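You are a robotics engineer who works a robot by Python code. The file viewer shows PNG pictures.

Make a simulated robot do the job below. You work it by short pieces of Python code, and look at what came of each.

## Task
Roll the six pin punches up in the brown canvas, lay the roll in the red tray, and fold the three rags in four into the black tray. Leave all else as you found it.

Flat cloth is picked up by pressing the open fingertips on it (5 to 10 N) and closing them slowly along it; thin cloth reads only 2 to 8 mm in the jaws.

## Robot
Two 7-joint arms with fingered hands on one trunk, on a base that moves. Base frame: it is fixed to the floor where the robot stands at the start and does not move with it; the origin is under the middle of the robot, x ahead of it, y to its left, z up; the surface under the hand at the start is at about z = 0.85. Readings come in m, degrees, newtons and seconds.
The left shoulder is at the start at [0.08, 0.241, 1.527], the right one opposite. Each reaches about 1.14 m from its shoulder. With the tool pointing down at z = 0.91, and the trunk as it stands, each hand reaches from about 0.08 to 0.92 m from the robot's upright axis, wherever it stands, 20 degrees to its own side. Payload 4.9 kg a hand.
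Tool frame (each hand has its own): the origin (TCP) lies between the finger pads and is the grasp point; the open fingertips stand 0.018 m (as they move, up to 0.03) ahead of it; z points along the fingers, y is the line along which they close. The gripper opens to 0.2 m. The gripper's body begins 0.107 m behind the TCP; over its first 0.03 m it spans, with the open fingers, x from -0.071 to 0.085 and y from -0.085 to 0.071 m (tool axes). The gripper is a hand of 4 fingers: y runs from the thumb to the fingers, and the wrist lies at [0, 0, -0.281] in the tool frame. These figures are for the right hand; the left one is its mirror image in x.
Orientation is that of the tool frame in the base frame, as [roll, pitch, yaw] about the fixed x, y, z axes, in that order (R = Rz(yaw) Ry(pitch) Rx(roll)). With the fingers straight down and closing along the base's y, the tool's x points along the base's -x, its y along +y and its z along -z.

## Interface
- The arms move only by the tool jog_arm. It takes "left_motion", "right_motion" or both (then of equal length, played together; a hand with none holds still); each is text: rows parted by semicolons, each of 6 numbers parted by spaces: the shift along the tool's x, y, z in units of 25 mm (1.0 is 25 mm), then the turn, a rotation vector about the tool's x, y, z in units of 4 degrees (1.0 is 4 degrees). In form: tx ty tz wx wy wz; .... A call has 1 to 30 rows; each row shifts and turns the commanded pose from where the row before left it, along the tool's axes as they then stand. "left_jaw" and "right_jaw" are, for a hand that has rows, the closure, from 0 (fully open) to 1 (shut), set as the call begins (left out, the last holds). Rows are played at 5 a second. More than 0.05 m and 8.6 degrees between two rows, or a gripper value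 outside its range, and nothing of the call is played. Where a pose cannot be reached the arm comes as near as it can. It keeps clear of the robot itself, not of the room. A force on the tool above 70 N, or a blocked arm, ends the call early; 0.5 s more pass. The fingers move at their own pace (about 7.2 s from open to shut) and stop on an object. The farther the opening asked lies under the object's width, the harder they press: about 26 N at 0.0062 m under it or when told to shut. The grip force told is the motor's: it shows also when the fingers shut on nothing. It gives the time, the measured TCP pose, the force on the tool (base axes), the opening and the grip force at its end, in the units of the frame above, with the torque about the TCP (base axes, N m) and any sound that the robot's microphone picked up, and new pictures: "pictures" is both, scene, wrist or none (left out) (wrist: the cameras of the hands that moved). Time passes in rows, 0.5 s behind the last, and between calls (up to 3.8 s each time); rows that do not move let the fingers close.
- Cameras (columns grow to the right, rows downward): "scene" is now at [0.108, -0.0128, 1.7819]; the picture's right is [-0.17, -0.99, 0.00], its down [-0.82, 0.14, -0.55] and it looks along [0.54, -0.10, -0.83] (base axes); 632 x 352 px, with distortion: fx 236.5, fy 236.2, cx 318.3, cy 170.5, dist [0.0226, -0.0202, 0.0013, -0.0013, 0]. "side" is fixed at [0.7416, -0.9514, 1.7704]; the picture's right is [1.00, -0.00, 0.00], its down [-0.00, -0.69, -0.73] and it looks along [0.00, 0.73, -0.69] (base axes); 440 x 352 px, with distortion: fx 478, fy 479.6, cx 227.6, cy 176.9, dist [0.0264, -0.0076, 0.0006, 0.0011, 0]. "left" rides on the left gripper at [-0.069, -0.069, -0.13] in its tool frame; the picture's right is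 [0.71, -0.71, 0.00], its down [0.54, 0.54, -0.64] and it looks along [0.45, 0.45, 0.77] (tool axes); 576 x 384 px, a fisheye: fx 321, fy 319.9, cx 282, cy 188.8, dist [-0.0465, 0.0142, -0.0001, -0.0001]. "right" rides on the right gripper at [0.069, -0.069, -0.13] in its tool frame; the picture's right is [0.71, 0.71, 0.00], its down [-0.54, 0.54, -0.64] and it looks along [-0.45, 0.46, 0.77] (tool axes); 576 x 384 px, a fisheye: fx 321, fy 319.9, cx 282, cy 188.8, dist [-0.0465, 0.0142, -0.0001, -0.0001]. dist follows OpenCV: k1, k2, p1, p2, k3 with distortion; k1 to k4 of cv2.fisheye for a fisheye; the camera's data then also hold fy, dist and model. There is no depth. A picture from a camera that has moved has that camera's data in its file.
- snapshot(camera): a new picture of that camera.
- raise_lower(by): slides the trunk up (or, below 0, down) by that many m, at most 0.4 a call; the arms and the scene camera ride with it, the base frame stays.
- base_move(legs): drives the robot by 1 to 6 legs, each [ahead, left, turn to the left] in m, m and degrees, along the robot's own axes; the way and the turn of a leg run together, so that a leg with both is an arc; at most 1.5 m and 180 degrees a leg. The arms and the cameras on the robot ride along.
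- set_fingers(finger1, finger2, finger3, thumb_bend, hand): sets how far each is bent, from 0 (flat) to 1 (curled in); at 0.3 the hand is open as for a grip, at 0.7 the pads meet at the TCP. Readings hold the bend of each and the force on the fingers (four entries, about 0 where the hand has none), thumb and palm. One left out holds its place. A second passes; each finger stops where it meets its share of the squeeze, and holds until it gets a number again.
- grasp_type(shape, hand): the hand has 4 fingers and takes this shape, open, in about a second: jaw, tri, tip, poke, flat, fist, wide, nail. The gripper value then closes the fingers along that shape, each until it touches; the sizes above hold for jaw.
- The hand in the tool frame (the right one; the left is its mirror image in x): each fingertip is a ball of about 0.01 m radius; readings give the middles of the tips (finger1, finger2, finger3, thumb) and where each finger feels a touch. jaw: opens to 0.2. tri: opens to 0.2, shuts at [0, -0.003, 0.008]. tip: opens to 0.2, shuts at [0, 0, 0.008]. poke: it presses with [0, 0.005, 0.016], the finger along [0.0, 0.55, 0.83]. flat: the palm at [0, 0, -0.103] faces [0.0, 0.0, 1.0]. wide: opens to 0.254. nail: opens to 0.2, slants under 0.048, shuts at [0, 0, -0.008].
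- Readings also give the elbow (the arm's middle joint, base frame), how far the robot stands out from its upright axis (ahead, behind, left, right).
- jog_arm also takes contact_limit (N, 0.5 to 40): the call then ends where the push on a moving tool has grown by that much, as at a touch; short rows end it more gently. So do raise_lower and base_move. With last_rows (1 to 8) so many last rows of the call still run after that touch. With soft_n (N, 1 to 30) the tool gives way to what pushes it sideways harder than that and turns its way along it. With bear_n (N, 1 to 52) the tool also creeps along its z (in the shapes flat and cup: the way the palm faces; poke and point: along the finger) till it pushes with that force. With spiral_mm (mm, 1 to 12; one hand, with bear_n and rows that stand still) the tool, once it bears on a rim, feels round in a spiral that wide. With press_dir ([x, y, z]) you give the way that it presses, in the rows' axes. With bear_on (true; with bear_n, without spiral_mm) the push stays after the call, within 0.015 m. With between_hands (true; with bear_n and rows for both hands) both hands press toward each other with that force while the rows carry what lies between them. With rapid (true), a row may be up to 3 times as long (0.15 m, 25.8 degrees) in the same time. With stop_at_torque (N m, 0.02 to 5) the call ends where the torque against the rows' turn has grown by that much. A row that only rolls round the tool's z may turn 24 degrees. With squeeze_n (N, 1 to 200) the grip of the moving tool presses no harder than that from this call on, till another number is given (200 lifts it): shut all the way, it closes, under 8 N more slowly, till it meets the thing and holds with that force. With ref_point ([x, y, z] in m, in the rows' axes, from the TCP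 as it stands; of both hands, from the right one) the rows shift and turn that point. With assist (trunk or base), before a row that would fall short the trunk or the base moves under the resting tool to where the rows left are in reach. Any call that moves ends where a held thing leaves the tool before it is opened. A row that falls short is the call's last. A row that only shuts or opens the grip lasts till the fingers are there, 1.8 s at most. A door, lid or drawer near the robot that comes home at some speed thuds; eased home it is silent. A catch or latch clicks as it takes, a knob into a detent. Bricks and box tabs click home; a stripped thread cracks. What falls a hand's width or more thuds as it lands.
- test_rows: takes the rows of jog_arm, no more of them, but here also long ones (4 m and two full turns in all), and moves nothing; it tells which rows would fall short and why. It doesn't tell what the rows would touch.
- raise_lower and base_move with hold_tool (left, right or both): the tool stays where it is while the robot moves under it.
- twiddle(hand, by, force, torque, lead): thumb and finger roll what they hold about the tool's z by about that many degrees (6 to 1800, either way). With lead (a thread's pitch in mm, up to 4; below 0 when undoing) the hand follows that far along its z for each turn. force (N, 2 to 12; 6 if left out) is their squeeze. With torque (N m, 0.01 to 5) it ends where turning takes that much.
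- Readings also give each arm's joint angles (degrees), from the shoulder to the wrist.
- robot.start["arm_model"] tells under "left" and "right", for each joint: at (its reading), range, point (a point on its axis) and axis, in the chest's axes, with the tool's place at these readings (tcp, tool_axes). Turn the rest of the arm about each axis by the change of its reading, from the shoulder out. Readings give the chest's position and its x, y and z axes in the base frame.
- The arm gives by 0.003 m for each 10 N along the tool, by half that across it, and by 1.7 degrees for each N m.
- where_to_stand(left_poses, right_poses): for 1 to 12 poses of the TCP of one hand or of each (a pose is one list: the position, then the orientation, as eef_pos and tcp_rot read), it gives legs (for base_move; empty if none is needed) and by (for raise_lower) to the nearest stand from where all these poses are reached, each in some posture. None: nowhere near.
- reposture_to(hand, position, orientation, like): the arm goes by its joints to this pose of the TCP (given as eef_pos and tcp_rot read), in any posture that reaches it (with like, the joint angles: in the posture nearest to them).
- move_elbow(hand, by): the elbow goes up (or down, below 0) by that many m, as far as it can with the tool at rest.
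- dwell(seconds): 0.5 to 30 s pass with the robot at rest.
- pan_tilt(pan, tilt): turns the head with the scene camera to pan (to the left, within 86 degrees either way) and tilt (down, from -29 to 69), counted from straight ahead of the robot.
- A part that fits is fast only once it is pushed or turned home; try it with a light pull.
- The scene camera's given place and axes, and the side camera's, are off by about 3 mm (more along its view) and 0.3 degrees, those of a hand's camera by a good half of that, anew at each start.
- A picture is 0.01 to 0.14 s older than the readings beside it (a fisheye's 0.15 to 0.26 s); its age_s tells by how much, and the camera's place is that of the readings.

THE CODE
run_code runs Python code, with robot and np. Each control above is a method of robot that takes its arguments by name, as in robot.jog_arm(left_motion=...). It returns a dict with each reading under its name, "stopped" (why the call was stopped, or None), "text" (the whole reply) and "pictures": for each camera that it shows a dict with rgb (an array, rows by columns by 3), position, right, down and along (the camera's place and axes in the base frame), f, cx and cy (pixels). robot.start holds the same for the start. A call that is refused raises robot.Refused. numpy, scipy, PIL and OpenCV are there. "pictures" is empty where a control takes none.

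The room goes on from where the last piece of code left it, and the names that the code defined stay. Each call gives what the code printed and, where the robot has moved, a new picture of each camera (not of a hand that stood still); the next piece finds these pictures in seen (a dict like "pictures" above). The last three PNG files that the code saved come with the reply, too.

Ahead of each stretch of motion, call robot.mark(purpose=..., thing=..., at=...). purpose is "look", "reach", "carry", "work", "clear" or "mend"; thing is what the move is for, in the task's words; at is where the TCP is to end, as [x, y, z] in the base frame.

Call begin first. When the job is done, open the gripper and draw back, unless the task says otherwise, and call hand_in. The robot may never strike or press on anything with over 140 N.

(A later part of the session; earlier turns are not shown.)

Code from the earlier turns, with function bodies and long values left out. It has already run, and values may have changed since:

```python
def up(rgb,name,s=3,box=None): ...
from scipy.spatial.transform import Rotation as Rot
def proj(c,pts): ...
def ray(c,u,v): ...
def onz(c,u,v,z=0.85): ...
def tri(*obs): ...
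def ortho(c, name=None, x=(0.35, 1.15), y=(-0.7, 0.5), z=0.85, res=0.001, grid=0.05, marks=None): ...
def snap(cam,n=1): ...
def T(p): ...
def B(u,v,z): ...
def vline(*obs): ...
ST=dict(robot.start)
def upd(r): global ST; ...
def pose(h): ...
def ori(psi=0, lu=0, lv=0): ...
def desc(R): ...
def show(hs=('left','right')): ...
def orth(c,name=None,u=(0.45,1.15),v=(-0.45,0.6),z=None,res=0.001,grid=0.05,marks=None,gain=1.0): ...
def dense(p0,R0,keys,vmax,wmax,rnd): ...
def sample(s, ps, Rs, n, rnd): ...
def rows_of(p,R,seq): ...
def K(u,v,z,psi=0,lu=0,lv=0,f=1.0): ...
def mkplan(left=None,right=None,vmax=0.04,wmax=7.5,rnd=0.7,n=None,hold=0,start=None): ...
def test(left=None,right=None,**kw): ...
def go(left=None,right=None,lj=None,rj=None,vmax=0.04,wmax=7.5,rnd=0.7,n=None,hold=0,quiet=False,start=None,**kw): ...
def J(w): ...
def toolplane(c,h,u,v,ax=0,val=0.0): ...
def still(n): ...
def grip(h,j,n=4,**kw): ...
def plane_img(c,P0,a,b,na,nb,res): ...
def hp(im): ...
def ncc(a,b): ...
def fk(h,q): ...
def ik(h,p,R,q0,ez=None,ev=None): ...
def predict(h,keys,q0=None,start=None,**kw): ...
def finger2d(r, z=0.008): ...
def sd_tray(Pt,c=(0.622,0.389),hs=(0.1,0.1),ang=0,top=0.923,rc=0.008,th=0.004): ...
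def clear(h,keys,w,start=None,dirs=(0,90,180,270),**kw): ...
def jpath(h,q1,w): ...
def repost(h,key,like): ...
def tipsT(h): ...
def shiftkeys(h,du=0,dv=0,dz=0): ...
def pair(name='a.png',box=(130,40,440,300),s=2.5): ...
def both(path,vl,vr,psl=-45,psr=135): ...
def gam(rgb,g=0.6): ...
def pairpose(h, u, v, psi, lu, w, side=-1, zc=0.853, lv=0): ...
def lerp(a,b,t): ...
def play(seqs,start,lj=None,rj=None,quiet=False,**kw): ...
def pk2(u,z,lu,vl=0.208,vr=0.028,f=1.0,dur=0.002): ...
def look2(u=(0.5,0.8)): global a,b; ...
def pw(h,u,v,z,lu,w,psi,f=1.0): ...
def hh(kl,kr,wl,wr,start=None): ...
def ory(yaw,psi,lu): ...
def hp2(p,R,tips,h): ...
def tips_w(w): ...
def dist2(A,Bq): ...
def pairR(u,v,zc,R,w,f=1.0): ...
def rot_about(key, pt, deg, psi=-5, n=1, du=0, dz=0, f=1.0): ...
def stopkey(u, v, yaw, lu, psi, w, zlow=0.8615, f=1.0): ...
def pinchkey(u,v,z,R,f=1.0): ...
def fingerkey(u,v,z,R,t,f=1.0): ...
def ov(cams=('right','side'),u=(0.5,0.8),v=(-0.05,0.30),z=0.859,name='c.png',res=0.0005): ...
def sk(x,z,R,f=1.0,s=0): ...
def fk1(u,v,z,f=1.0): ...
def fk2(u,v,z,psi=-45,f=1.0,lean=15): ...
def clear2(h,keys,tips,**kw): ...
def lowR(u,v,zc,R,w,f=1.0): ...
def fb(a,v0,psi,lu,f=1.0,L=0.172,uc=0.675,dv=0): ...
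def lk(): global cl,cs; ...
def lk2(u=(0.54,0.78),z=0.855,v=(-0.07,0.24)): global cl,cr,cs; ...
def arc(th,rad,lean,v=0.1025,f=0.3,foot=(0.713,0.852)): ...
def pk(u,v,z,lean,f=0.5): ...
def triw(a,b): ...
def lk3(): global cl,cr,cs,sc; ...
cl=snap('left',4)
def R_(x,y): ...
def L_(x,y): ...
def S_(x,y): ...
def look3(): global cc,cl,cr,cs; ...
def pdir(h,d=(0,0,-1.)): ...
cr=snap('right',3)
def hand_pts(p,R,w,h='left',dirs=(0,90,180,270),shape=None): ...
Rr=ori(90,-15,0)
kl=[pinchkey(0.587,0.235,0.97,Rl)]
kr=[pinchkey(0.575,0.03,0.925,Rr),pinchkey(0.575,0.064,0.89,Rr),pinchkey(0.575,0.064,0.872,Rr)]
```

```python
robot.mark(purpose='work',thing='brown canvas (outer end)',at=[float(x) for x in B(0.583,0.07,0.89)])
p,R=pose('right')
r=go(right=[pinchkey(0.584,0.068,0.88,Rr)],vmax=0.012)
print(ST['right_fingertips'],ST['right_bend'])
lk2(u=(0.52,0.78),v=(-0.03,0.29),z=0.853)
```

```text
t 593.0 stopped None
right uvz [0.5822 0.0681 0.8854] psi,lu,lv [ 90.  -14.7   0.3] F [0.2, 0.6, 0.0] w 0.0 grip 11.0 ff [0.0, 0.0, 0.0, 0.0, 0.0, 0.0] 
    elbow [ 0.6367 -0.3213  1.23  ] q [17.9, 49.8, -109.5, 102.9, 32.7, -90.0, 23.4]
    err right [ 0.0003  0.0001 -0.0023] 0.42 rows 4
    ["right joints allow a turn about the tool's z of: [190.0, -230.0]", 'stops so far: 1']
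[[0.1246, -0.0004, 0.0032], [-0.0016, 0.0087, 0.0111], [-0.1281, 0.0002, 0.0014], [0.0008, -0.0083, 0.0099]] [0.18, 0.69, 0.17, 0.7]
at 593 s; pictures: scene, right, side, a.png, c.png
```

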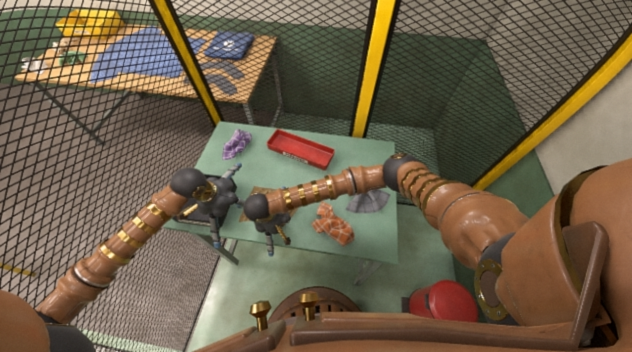

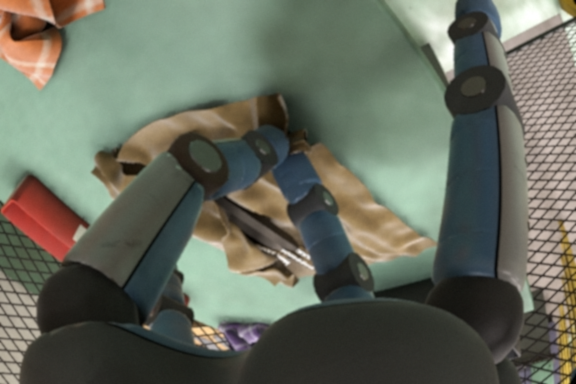

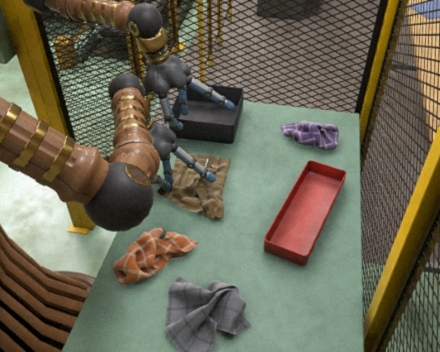

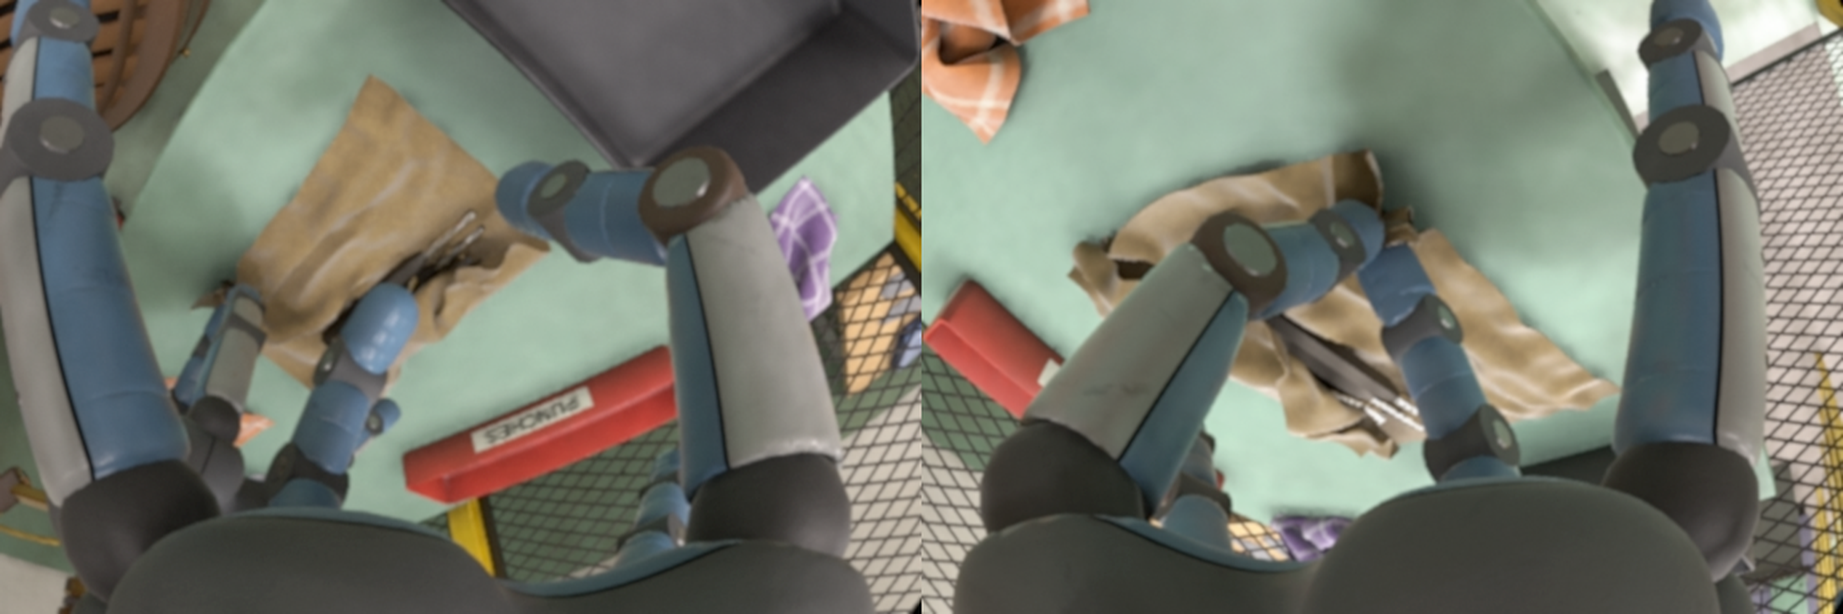

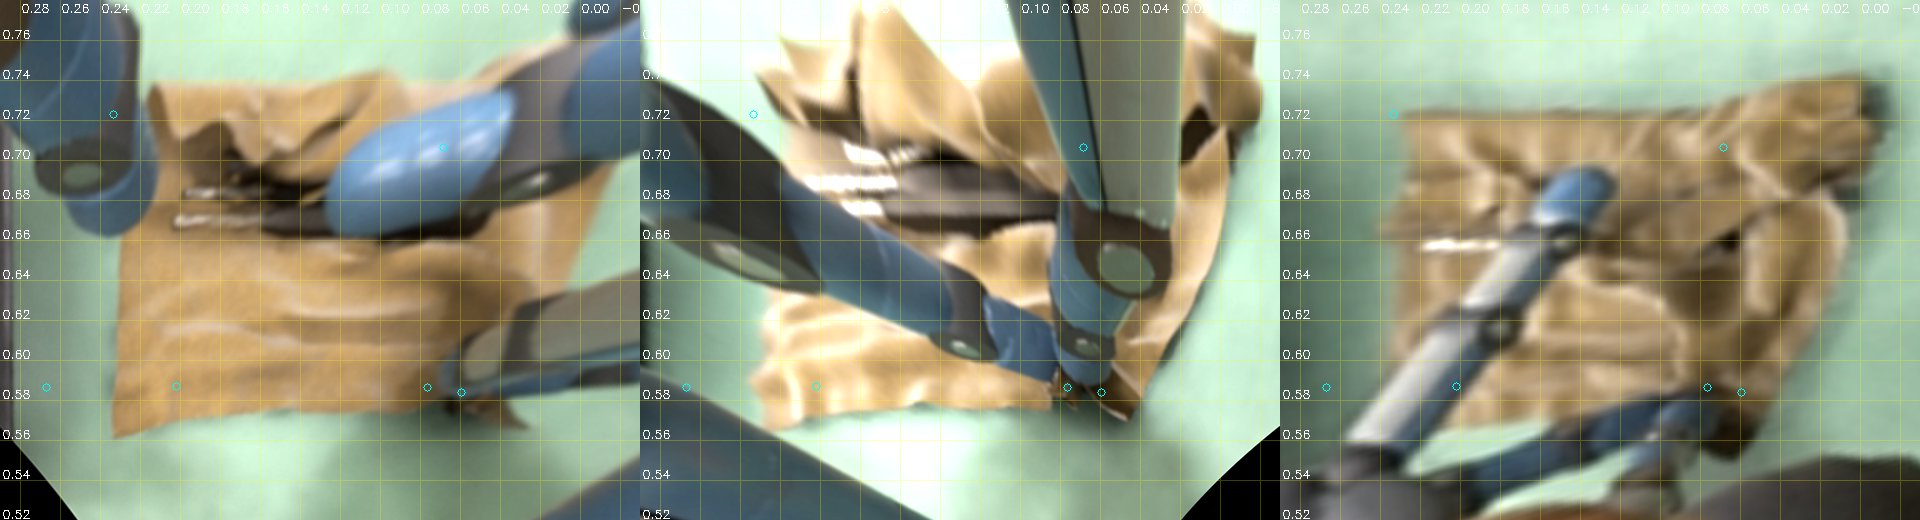

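```python
up(gam(cr['rgb'],0.6),'a.png',7,(220,70,360,200))
up(gam(cl['rgb'],0.6),'b.png',7,(90,130,230,260))
cs=snap('side',12);up(gam(cs['rgb'],0.7),'c.png',12,(145,150,235,225))
```

```text
at 593 s; pictures: a.png, b.png, c.png
```

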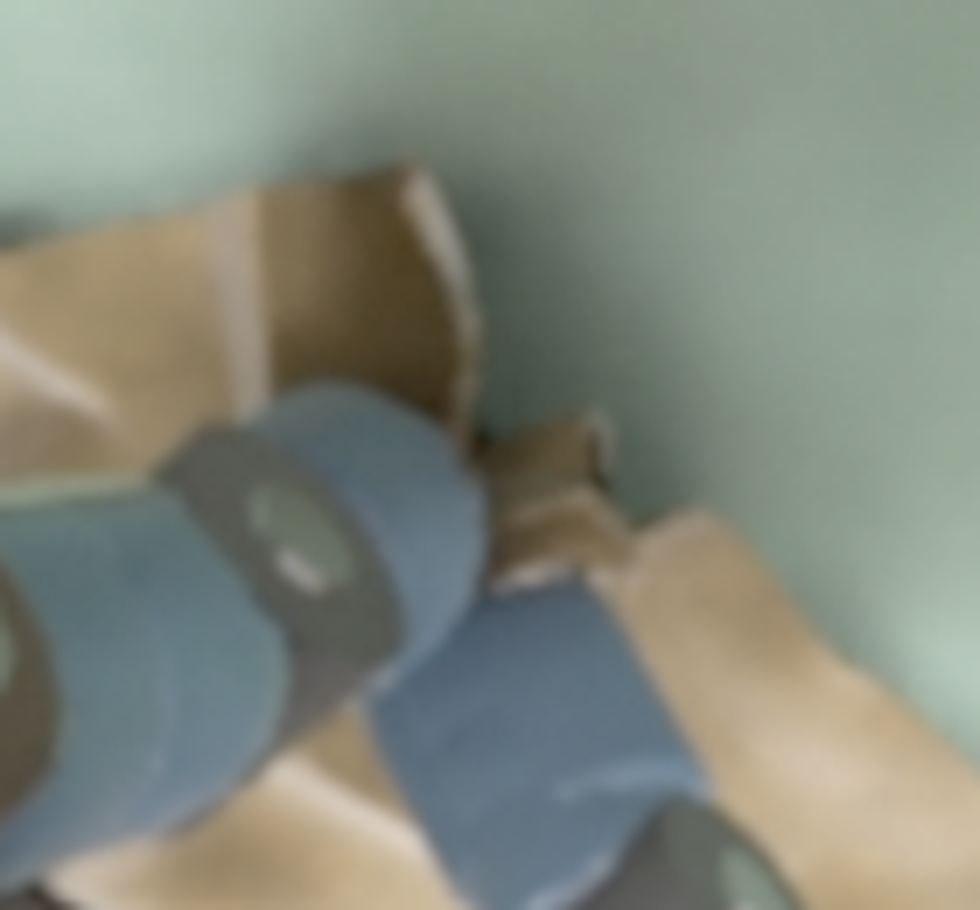

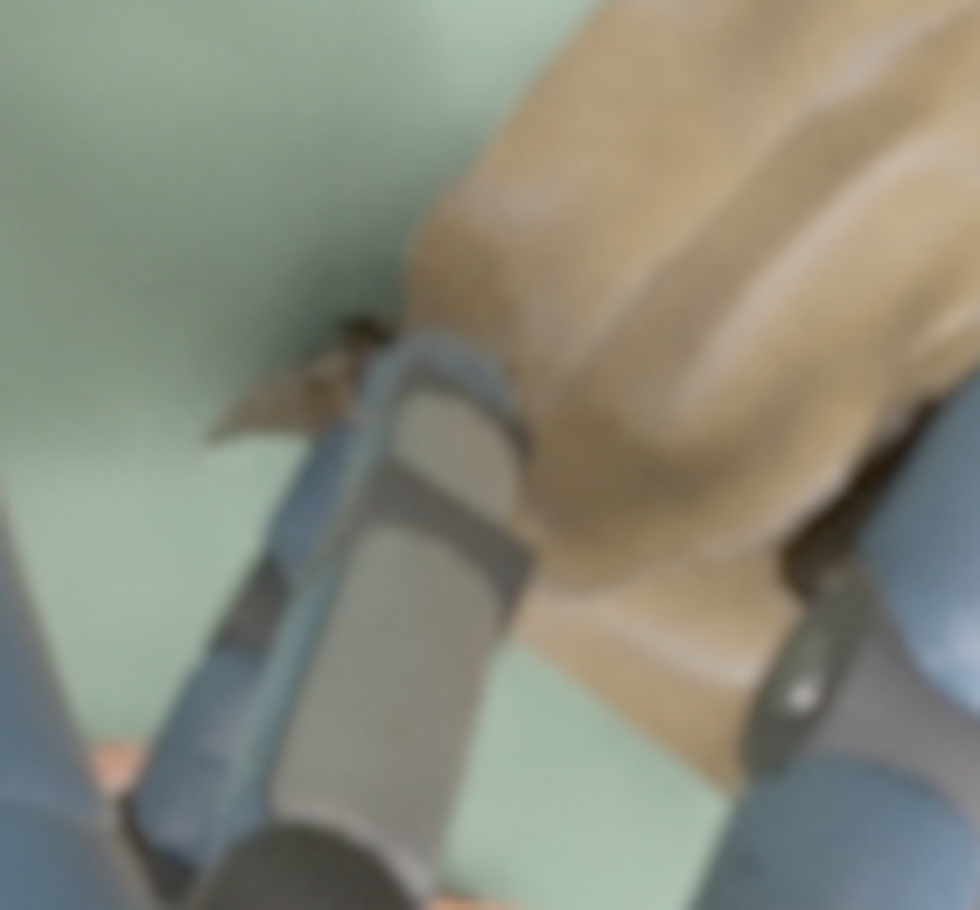

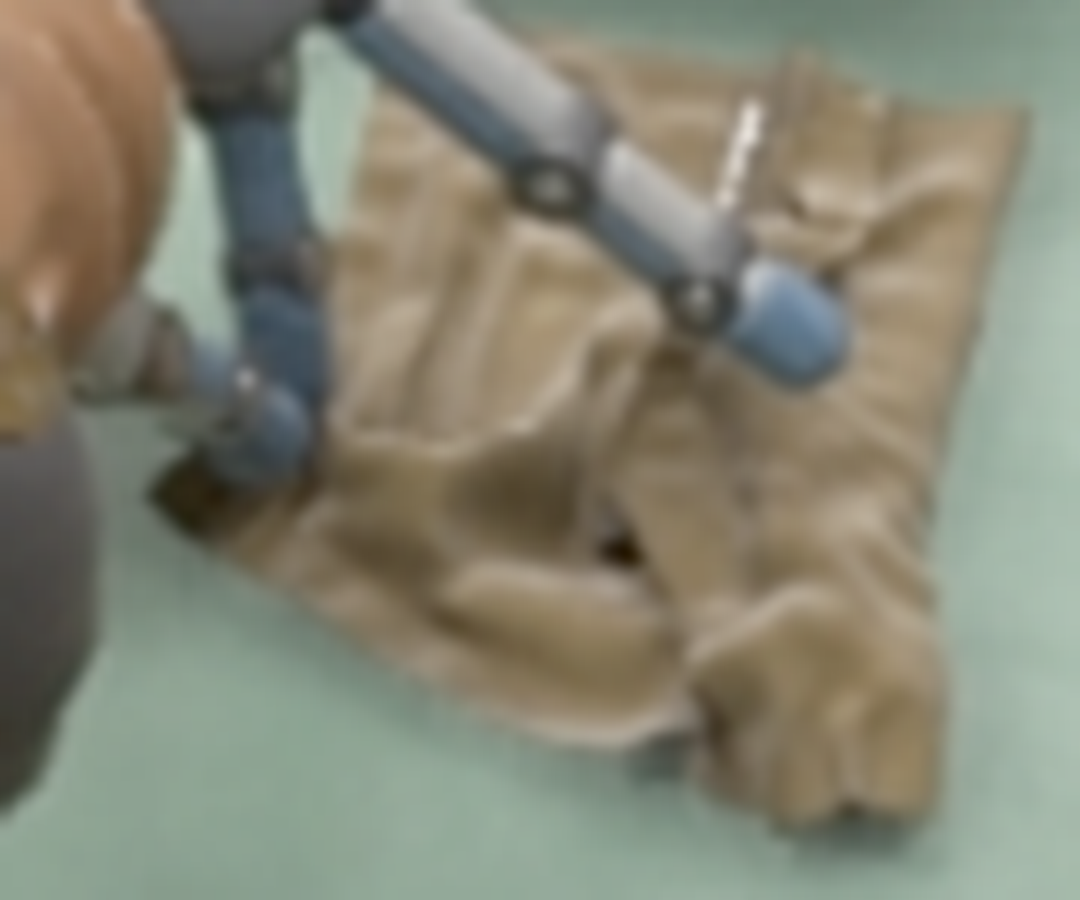

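```python
for lv in (-25,-32,-38):
    Rr2=ori(90,-12,lv);Rl2=Rot.from_euler('z',6,degrees=True)*ori(-90,-15,0)
    kr=[pinchkey(0.586,0.069,0.88,Rr2)]
    kl=[pinchkey(0.583,0.205,0.93,Rl2),pinchkey(0.582,0.191,0.895,Rl2),pinchkey(0.582,0.191,0.872,Rl2)]
    print(lv);hh(kl,kr,0.044,0.0);clear('left',kl,0.044);clear('right',kr,0.0)
    st={'left':kl[-1][:2],'right':kr[-1][:2]}
    kl2=[pinchkey(0.582,0.191,0.8595,Rl2)];kr2=[pinchkey(0.586,0.069,0.88,Rr2)]
    hh(kl2,kr2,0.044,0.0,start=st)
    st={'left':kl2[-1][:2],'right':kr2[-1][:2]}
    hh(kl2,[pinchkey(0.586,0.086,0.88,Rr2)],0.0,0.0,start=st)
    Pt,rad=hand_pts(*kr[-1][:2],0.0,'right');i=np.argsort(Pt[:,2]-rad)[:3];print(np.round(Pt[i],3))
    print(np.round(Pt[[43,54,65,87,-1]],3))
predict('left',kl);predict('right',kr);test(left=kl,right=kr)
```

```text
-25
hand-hand mm [14. 14.  4. -7. -4.  0.]
left clearance mm black,red,table,lfence,bfence [ 17.  210.9  -7.  249.6 397.7] at rows [4 4 4 0 0]
right clearance mm black,red,table,lfence,bfence [1.518e+02 1.628e+02 1.000e-01 4.273e+02 3.949e+02] at rows [0 5 0 0 5]
hand-hand mm [2. 4.]
hand-hand mm [ 4. -3. -7.]
[[0.439 0.067 0.869]
 [0.441 0.065 0.873]
 [0.586 0.06  0.876]]
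[[ 0.556  0.055  1.022]
 [ 0.685  0.041  0.952]
 [ 0.605  0.009  1.012]
 [ 0.56  -0.032  0.982]
 [ 0.493 -0.05   0.964]]
-32
hand-hand mm [15. 17.  8. -2.  4. 10.]
left clearance mm black,red,table,lfence,bfence [ 17.  210.9  -7.  249.6 397.7] at rows [4 4 4 0 0]
right clearance mm black,red,table,lfence,bfence [152.4 161.3   0.  428.1 394.8] at rows [0 5 0 0 5]
hand-hand mm [11. 12.]
hand-hand mm [13.  5.  1.]
[[0.439 0.066 0.869]
 [0.441 0.064 0.872]
 [0.587 0.061 0.875]]
[[ 0.556  0.037  1.019]
 [ 0.685  0.033  0.948]
 [ 0.606 -0.006  1.004]
 [ 0.562 -0.044  0.969]
 [ 0.494 -0.061  0.948]]
-38
hand-hand mm [16. 20. 15.  7.  3. 12. 15.]
left clearance mm black,red,table,lfence,bfence [ 17.  210.9  -7.  249.6 397.7] at rows [4 4 4 0 0]
right clearance mm black,red,table,lfence,bfence [ 1.523e+02  1.599e+02 -1.000e-01  4.280e+02  3.946e+02] at rows [0 6 0 0 6]
hand-hand mm [16. 16.]
hand-hand mm [21. 13.  9.]
[[0.439 0.066 0.868]
 [0.441 0.064 0.871]
 [0.587 0.061 0.874]]
[[ 0.556  0.023  1.015]
 [ 0.685  0.027  0.945]
 [ 0.606 -0.019  0.995]
 [ 0.563 -0.053  0.957]
 [ 0.495 -0.068  0.934]]
left pred elbow v range 0.3749 0.4117 end [0.1405 0.3749 1.1746] q [  82.   41. -122.  116.   24.  -80.  -53.] maxerr 0.0
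right pred elbow v range -0.5006 -0.3328 end [ 0.5926 -0.5006  1.2188] q [  50.   49. -130.  113.   10.  -46.   26.] maxerr 0.0
7 rows: every row is in reach
left fingertips at the last pose, as now bent (base frame): [[0.461, 0.094, 0.854], [0.605, 0.051, 0.872], [0.742, 0.073, 0.932], [0.61, 0.115, 0.872]]
right fingertips at the last pose, as now bent (base frame): [[0.469, -0.011, 0.859], [0.592, -0.029, 0.883], [0.709, -0.072, 0.91], [0.589, -0.043, 0.873]]
at 593 s; pictures: scene, side
```

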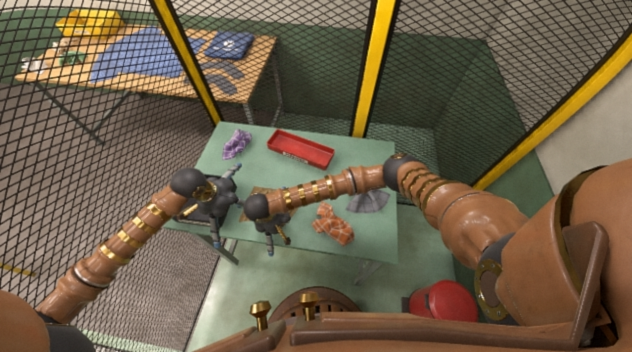

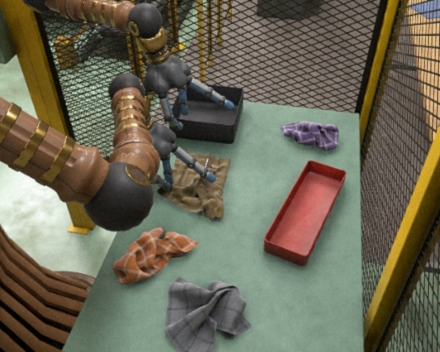

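```python
robot.mark(purpose='reach',thing='brown canvas (outer end)',at=[float(x) for x in B(0.582,0.191,0.868)])
Rr2=ori(90,-15,-37)
kr=[pinchkey(0.586,0.069,0.88,Rr2),pinchkey(0.586,0.070,0.88,Rr2,0.008)]
kl=[pinchkey(0.583,0.215,0.94,Rl2),pinchkey(0.582,0.193,0.90,Rl2),pinchkey(0.582,0.191,0.872,Rl2)]
hh(kl,kr,0.044,0.0);clear('left',kl,0.044)
r=go(left=kl,right=kr,n=12)
print(tipsT('left'),tipsT('right'))
lk2(u=(0.52,0.78),v=(-0.03,0.29),z=0.853)
```

```text
hand-hand mm [18. 26. 30. 28. 23. 18. 14. 13. 13. 13.]
left clearance mm black,red,table,lfence,bfence [ 17.  210.9  -7.  249.7 398.1] at rows [4 4 4 0 0]
t 595.7 stopped None
left uvz [0.5802 0.1898 0.88  ] psi,lu,lv [-83.9 -15.3  -1.5] F [-1.7, -1.7, -0.3] w 0.0436 grip 0.1 ff [0.0, 0.1, 0.0, 0.0, 0.0, 0.1] 
    elbow [0.1371 0.3756 1.177 ] q [82.6, 41.0, -123.2, 117.1, 23.8, -79.0, -51.9]
right uvz [0.5838 0.0644 0.8864] psi,lu,lv [ 90.2 -15.  -37.5] F [1.3, 0.6, -1.9] w 0.0 grip 11.9 ff [0.1, 0.0, 0.1, 0.0, 0.0, 0.0] 
    elbow [ 0.5944 -0.4967  1.215 ] q [48.7, 48.9, -131.6, 113.7, 3.8, -49.0, 29.3]
    err left [ 0.0003 -0.001   0.0003] 0.42 rows 12
    err right [-0.0003 -0.0008  0.0003] 0.56 rows 12
    ["left joints allow a turn about the tool's z of: [180.0, -240.0]", "right joints allow a turn about the tool's z of: [190.0, -260.0]", 'stops so far: 1']
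[array([0.4372, 0.1748, 0.8536]), array([0.5861, 0.1579, 0.8724]), array([0.717 , 0.204 , 0.9317]), array([0.5784, 0.2223, 0.8724])] [array([0.4621, 0.0756, 0.855 ]), array([0.5871, 0.0771, 0.8831]), array([0.7087, 0.0547, 0.9172]), array([0.5861, 0.0639, 0.8737])]
at 596 s; pictures: scene, right, left, side, a.png, c.png
```

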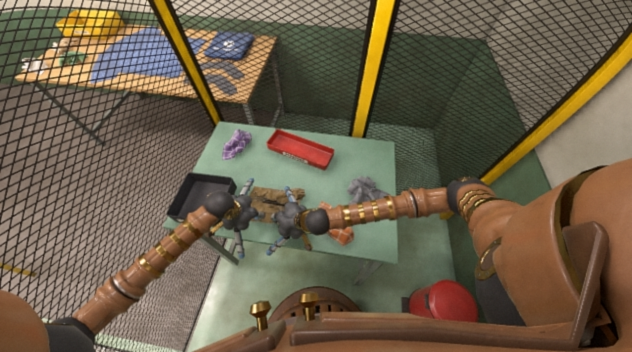

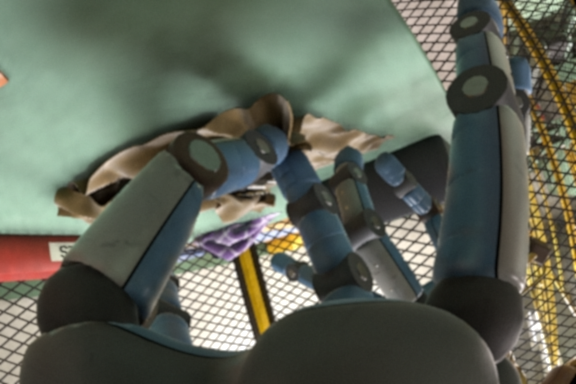

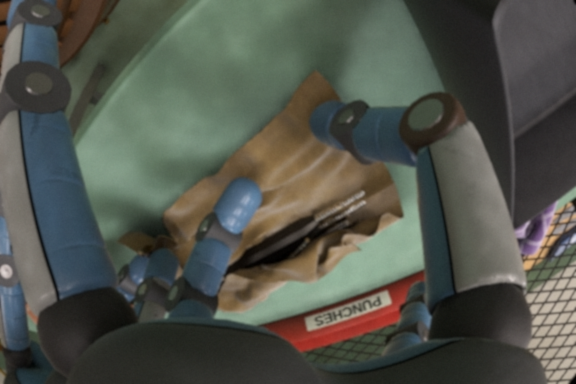

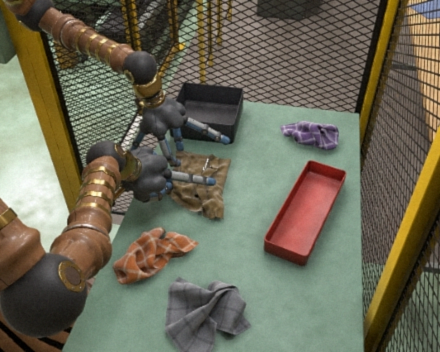

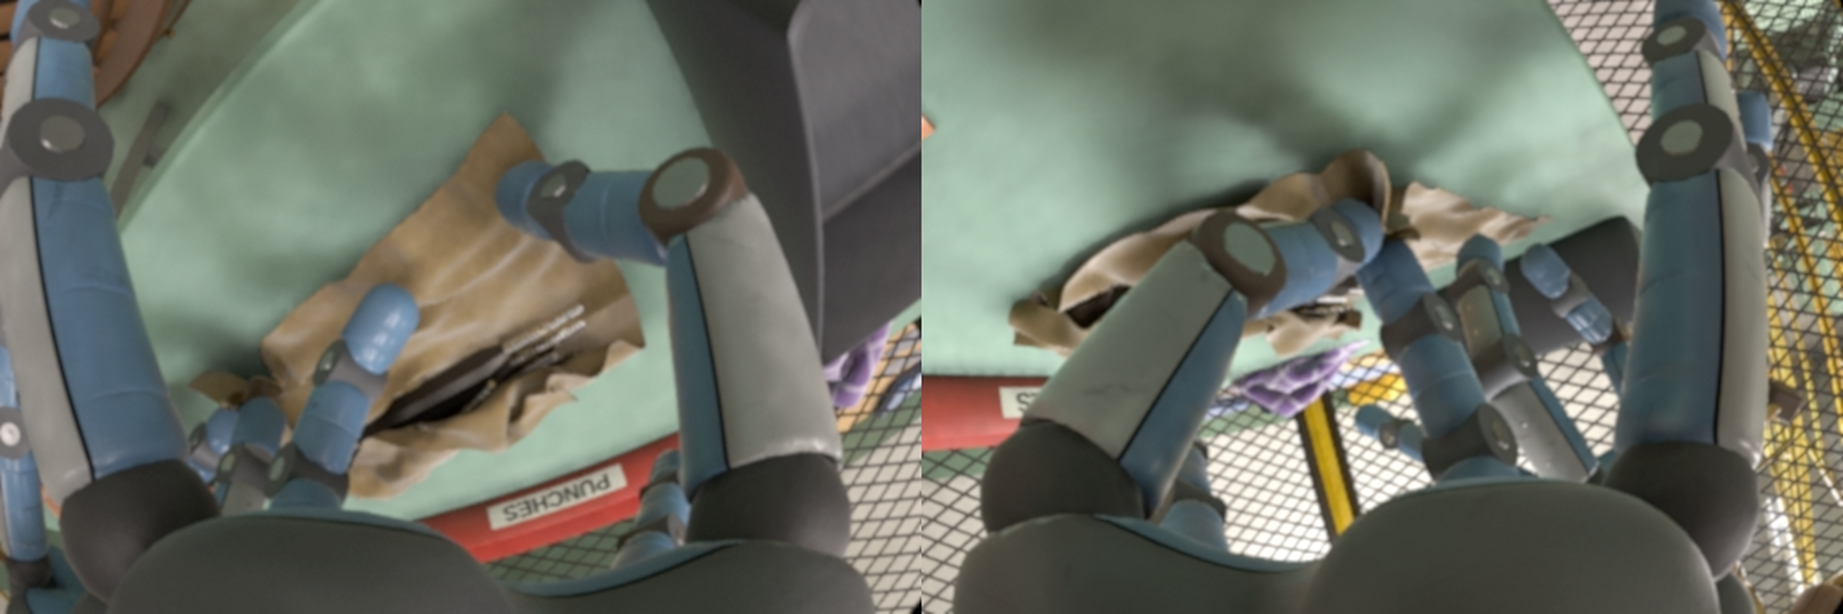

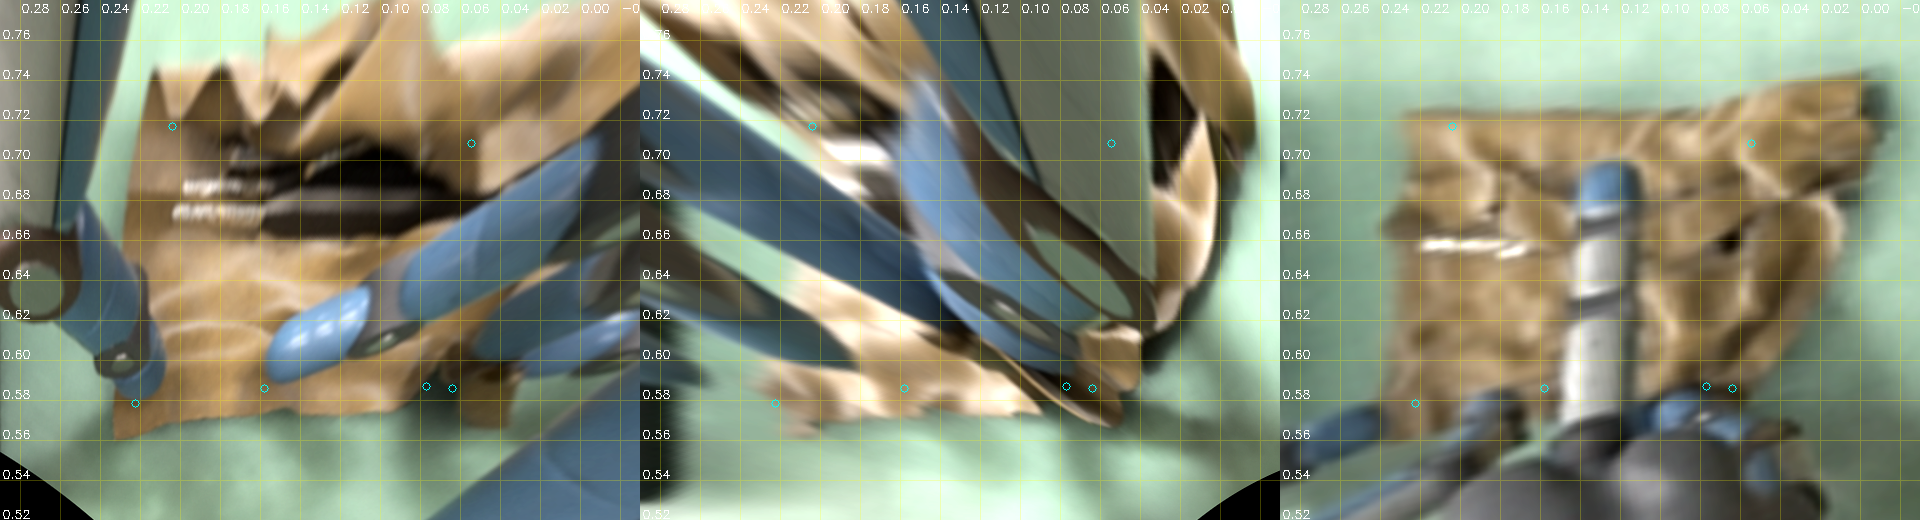

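```python
kL=pinchkey(0.5815,0.190,0.8592,Rl2)
r=go(left=[kL],vmax=0.01)
kL2=pinchkey(0.5815,0.190,0.8600,Rl2)
r=go(left=[kL2],right=[pinchkey(0.586,0.084,0.878,Rr2)],lj=1.0,n=10,hold=2,start={'left':kL[:2]})
print(ST['left_fingertips'],ST['left_bend'])
lk3()
```

```text
t 596.6 stopped None
left uvz [0.58 0.19 0.87] psi,lu,lv [-83.9 -14.8  -1.5] F [-1.1, -1.6, 8.9] w 0.0442 grip 0.0 ff [0.0, 3.1, 0.1, 0.1, 4.9, 0.0] 
    elbow [0.1394 0.3739 1.176 ] q [82.3, 40.8, -123.5, 115.6, 23.9, -78.1, -52.1]
    err left [0.0005 0.0002 0.0031] 0.16 rows 3
    ["left joints allow a turn about the tool's z of: [180.0, -240.0]", 'stops so far: 1']
t 601.2 stopped None
left uvz [0.5804 0.1894 0.8725] psi,lu,lv [-83.8 -15.   -1.3] F [3.0, -2.2, 11.5] w 0.0 grip 25.7 ff [0.0, 9.7, 0.1, 0.0, 2.3, 0.1] 
    elbow [0.1392 0.3749 1.177 ] q [82.4, 40.9, -123.4, 116.0, 24.0, -78.1, -52.0]
right uvz [0.5839 0.0794 0.8834] psi,lu,lv [ 90.3 -14.9 -37. ] F [0.9, -1.4, -0.5] w 0.0 grip 11.6 ff [0.0, 0.0, 0.1, 0.0, 0.1, 0.0] 
    elbow [ 0.5955 -0.4803  1.209 ] q [46.1, 47.8, -129.6, 112.0, 4.8, -49.9, 28.7]
    err left [ 0.0009 -0.0004  0.0048] 0.33 rows 12
    err right [-0.0002  0.0001 -0.0007] 0.32 rows 12
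    ["left joints allow a turn about the tool's z of: [180.0, -240.0]", "right joints allow a turn about the tool's z of: [190.0, -260.0]", 'stops so far: 1']
[[-0.1157, -0.0003, 0.0058], [-0.0011, 0.0057, 0.0106], [0.1151, -0.0003, 0.0058], [-0.0006, -0.0105, 0.0109]] [0.26, 0.7, 0.26, 0.7]
at 601 s; pictures: scene, right, left, side, a.png, b.png, c.png
```

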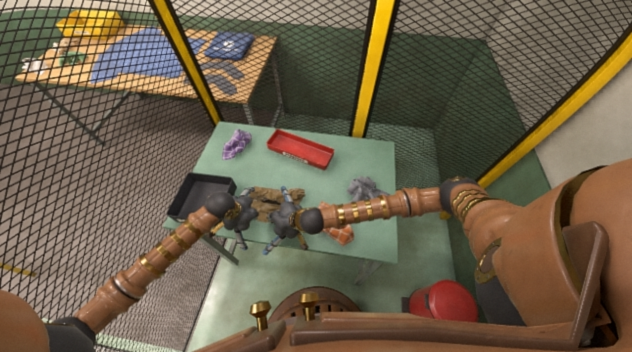

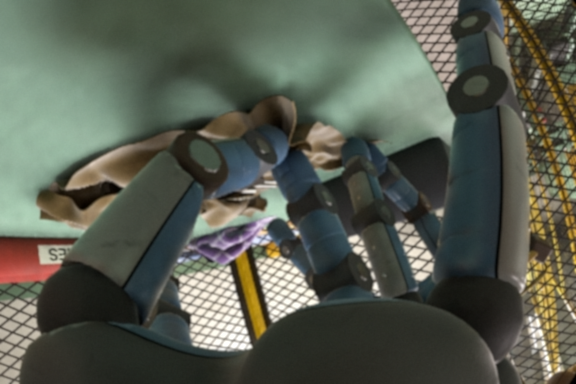

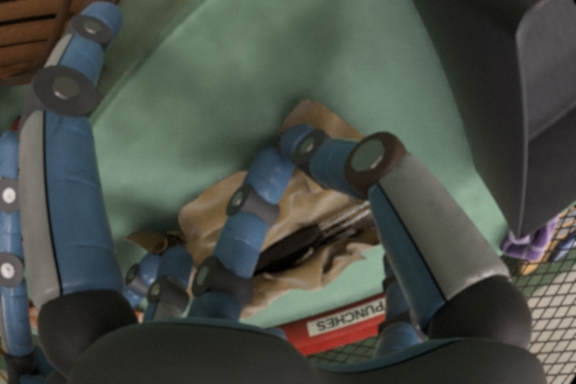

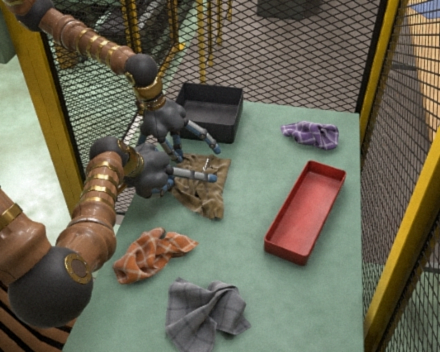

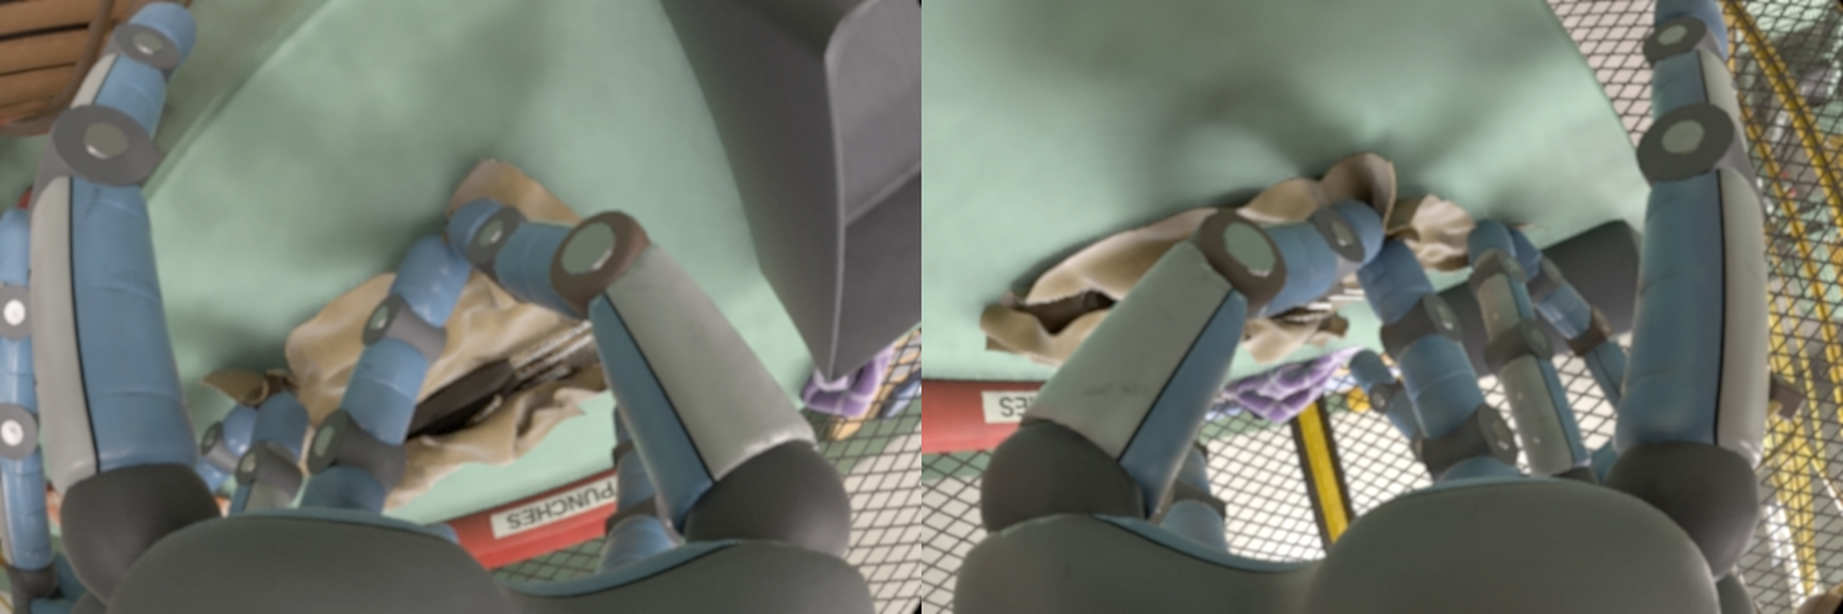

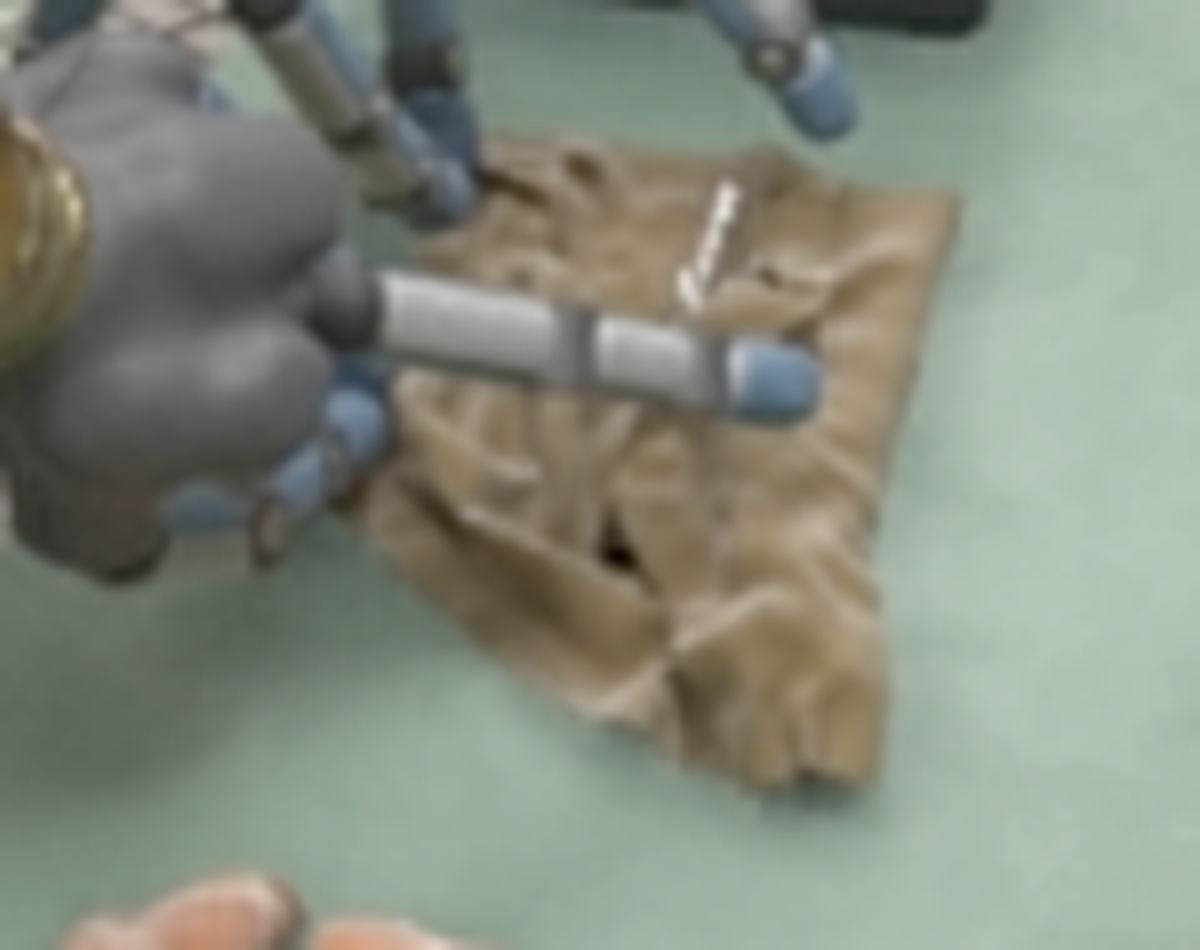

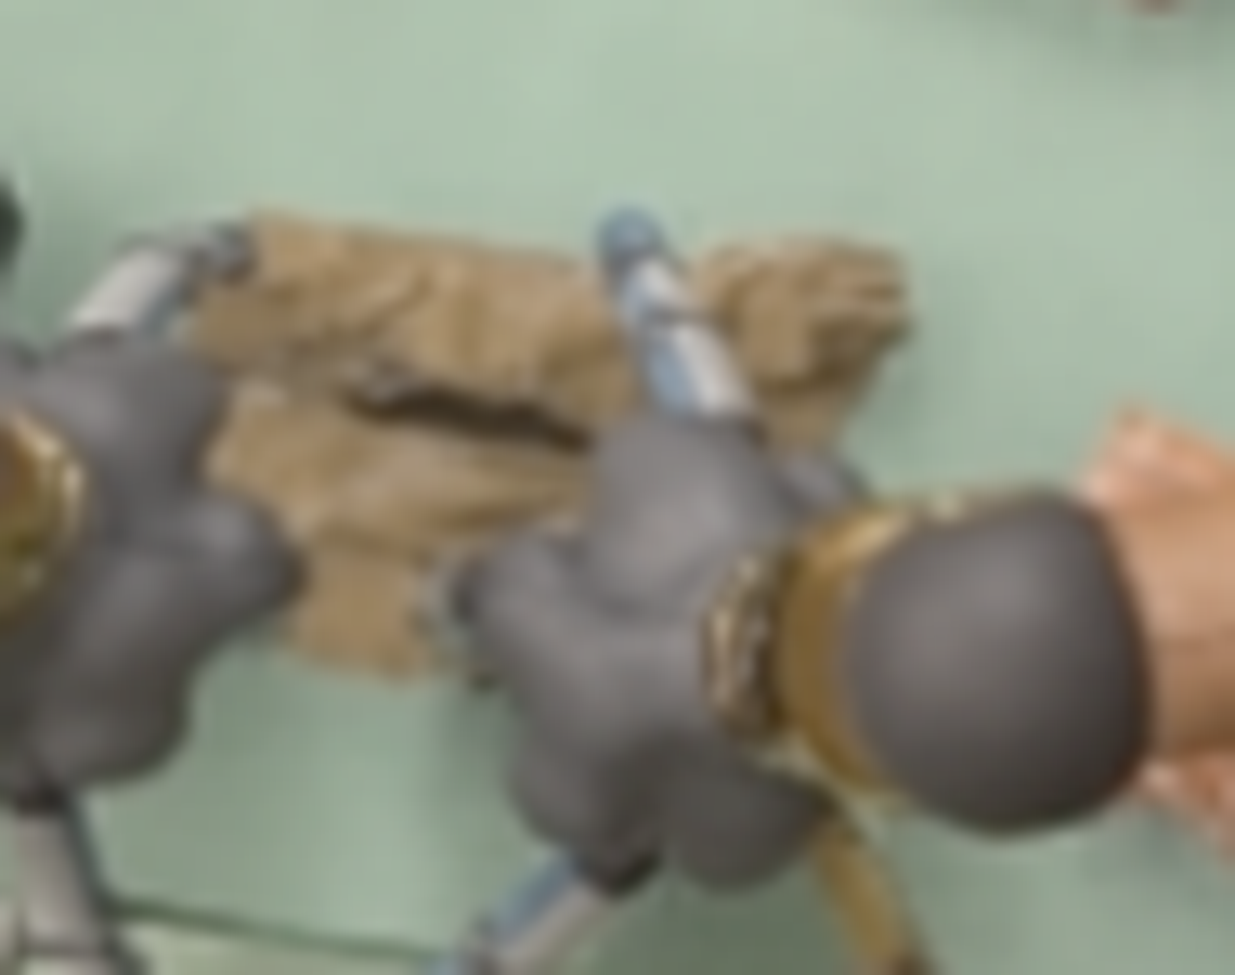

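```python
def RL(lu,lv): return ori(-90,lu,lv)
def RR(lu,lv): return ori(90,lu,lv)
arc=[(0.588,0.88,-14,5,-34),(0.603,0.905,-10,12,-30),(0.628,0.927,-5,18,-26),(0.66,0.935,0,20,-25)]
vl=[0.188,0.186,0.184,0.182];vr=[0.082,0.078,0.075,0.073]
kl=[pinchkey(a[0],v,a[1],RL(a[2],a[3])) for a,v in zip(arc,vl)]
kr=[pinchkey(a[0]+0.002,v,max(a[1],0.885),RR(a[2],a[4])) for a,v in zip(arc,vr)]
hh(kl,kr,0,0);clear('left',kl,0);clear('right',kr,0);ql=predict('left',kl);qr=predict('right',kr)
arc2=[(0.692,0.928,5),(0.716,0.912,8),(0.730,0.896,10)]
kl2=[pinchkey(a[0],0.182,a[1],RL(a[2],20)) for a in arc2];kr2=[pinchkey(a[0],0.073,a[1]+0.003,RR(a[2],-25)) for a in arc2]
st={'left':kl[-1][:2],'right':kr[-1][:2]}
hh(kl2,kr2,0,0,start=st);clear('left',kl2,0,start=st);clear('right',kr2,0,start=st);predict('left',kl2,q0=ql,start=st);predict('right',kr2,q0=qr,start=st)
r=test(left=kl+kl2,right=kr+kr2)
```

```text
hand-hand mm [ 9. 13. 17. 17. 17. 17.]
left clearance mm black,red,table,lfence,bfence [ 26.  131.7  -8.4 247.3 313.5] at rows [1 5 0 5 5]
right clearance mm black,red,table,lfence,bfence [179.4 100.2   6.2 448.7 311.5] at rows [0 4 0 3 4]
left pred elbow v range 0.3789 0.402 end [0.2632 0.4015 1.2187] q [ 59.  46. -94.  98.  65. -85. -69.] maxerr 0.0
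right pred elbow v range -0.4731 -0.4429 end [ 0.6913 -0.4429  1.3239] q [  35.   65. -116.  106.   53.  -51.   12.] maxerr 0.0
hand-hand mm [17. 17. 17. 17.]
left clearance mm black,red,table,lfence,bfence [ 25.1  47.7  29.1 245.4 242.1] at rows [2 3 3 3 3]
right clearance mm black,red,table,lfence,bfence [180.6  16.5  31.7 448.7 242.2] at rows [3 3 3 3 3]
left pred elbow v range 0.363 0.3989 end [0.382  0.363  1.2504] q [ 38.  51. -86.  71.  74. -86. -76.] maxerr 0.0
right pred elbow v range -0.4413 -0.4221 end [ 0.6893 -0.4221  1.3132] q [  33.   63. -110.   87.   80.  -48.  -17.] maxerr 0.0
8 rows: every row is in reach
left fingertips at the last pose, as now bent (base frame): [[0.639, 0.074, 0.913], [0.748, 0.043, 0.891], [0.861, 0.026, 0.872], [0.751, 0.058, 0.884]]
right fingertips at the last pose, as now bent (base frame): [[0.61, -0.044, 0.926], [0.734, -0.051, 0.899], [0.858, -0.081, 0.883], [0.73, -0.065, 0.894]]
at 601 s; pictures: scene, side
```

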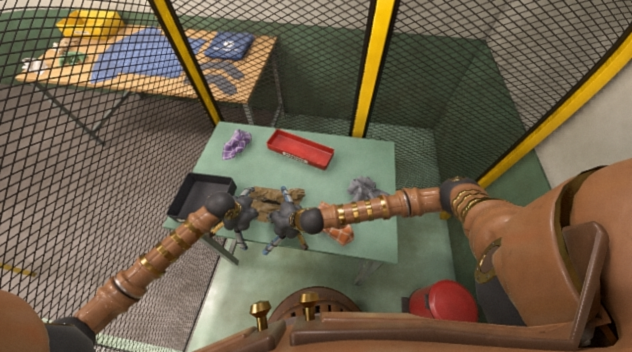

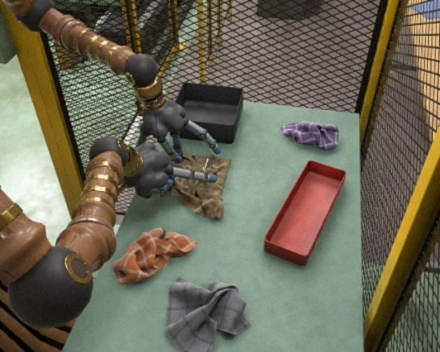

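```python
robot.mark(purpose='work',thing='brown canvas (outer end)',at=[float(x) for x in B(0.73,0.128,0.90)])
r=go(left=kl,right=kr,vmax=0.014,start={'left':kL2[:2]})
print(ST['left_fingertips'],ST['right_fingertips'])
lk3()
```

```text
t 604.1 stopped None
left uvz [0.6606 0.185  0.9426] psi,lu,lv [-90.   -0.1  20.1] F [-0.5, -1.4, 0.4] w 0.0 grip 11.7 ff [0.0, 0.1, 0.2, 0.0, 0.0, 0.0] 
    elbow [0.2585 0.4007 1.214 ] q [60.4, 45.7, -94.3, 99.1, 64.2, -85.8, -69.2]
right uvz [0.6624 0.0702 0.9423] psi,lu,lv [ 89.6   0.1 -25. ] F [1.0, -1.1, -0.5] w 0.0 grip 12.0 ff [0.0, 0.0, 0.0, 0.0, 0.0, 0.0] 
    elbow [ 0.6948 -0.4449  1.323 ] q [35.6, 65.0, -115.8, 107.7, 51.7, -51.1, 13.1]
    err left [0.0006 0.0003 0.0001] 0.14 rows 11
    err right [0.0004 0.0006 0.    ] 0.42 rows 11
    ["left joints allow a turn about the tool's z of: [110.0, -260.0]", "right joints allow a turn about the tool's z of: [210.0, -240.0]", 'stops so far: 1']
[[-0.116, 0.0006, 0.0067], [-0.0011, 0.0068, 0.0106], [0.1151, -0.0003, 0.0058], [-0.0006, -0.0124, 0.0112]] [[0.1262, 0.0005, 0.0013], [-0.0014, 0.0078, 0.0109], [-0.129, 0.0, 0.0008], [0.0008, -0.0083, 0.0099]]
at 606 s; pictures: scene, right, left, side, a.png, b.png, c.png
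```

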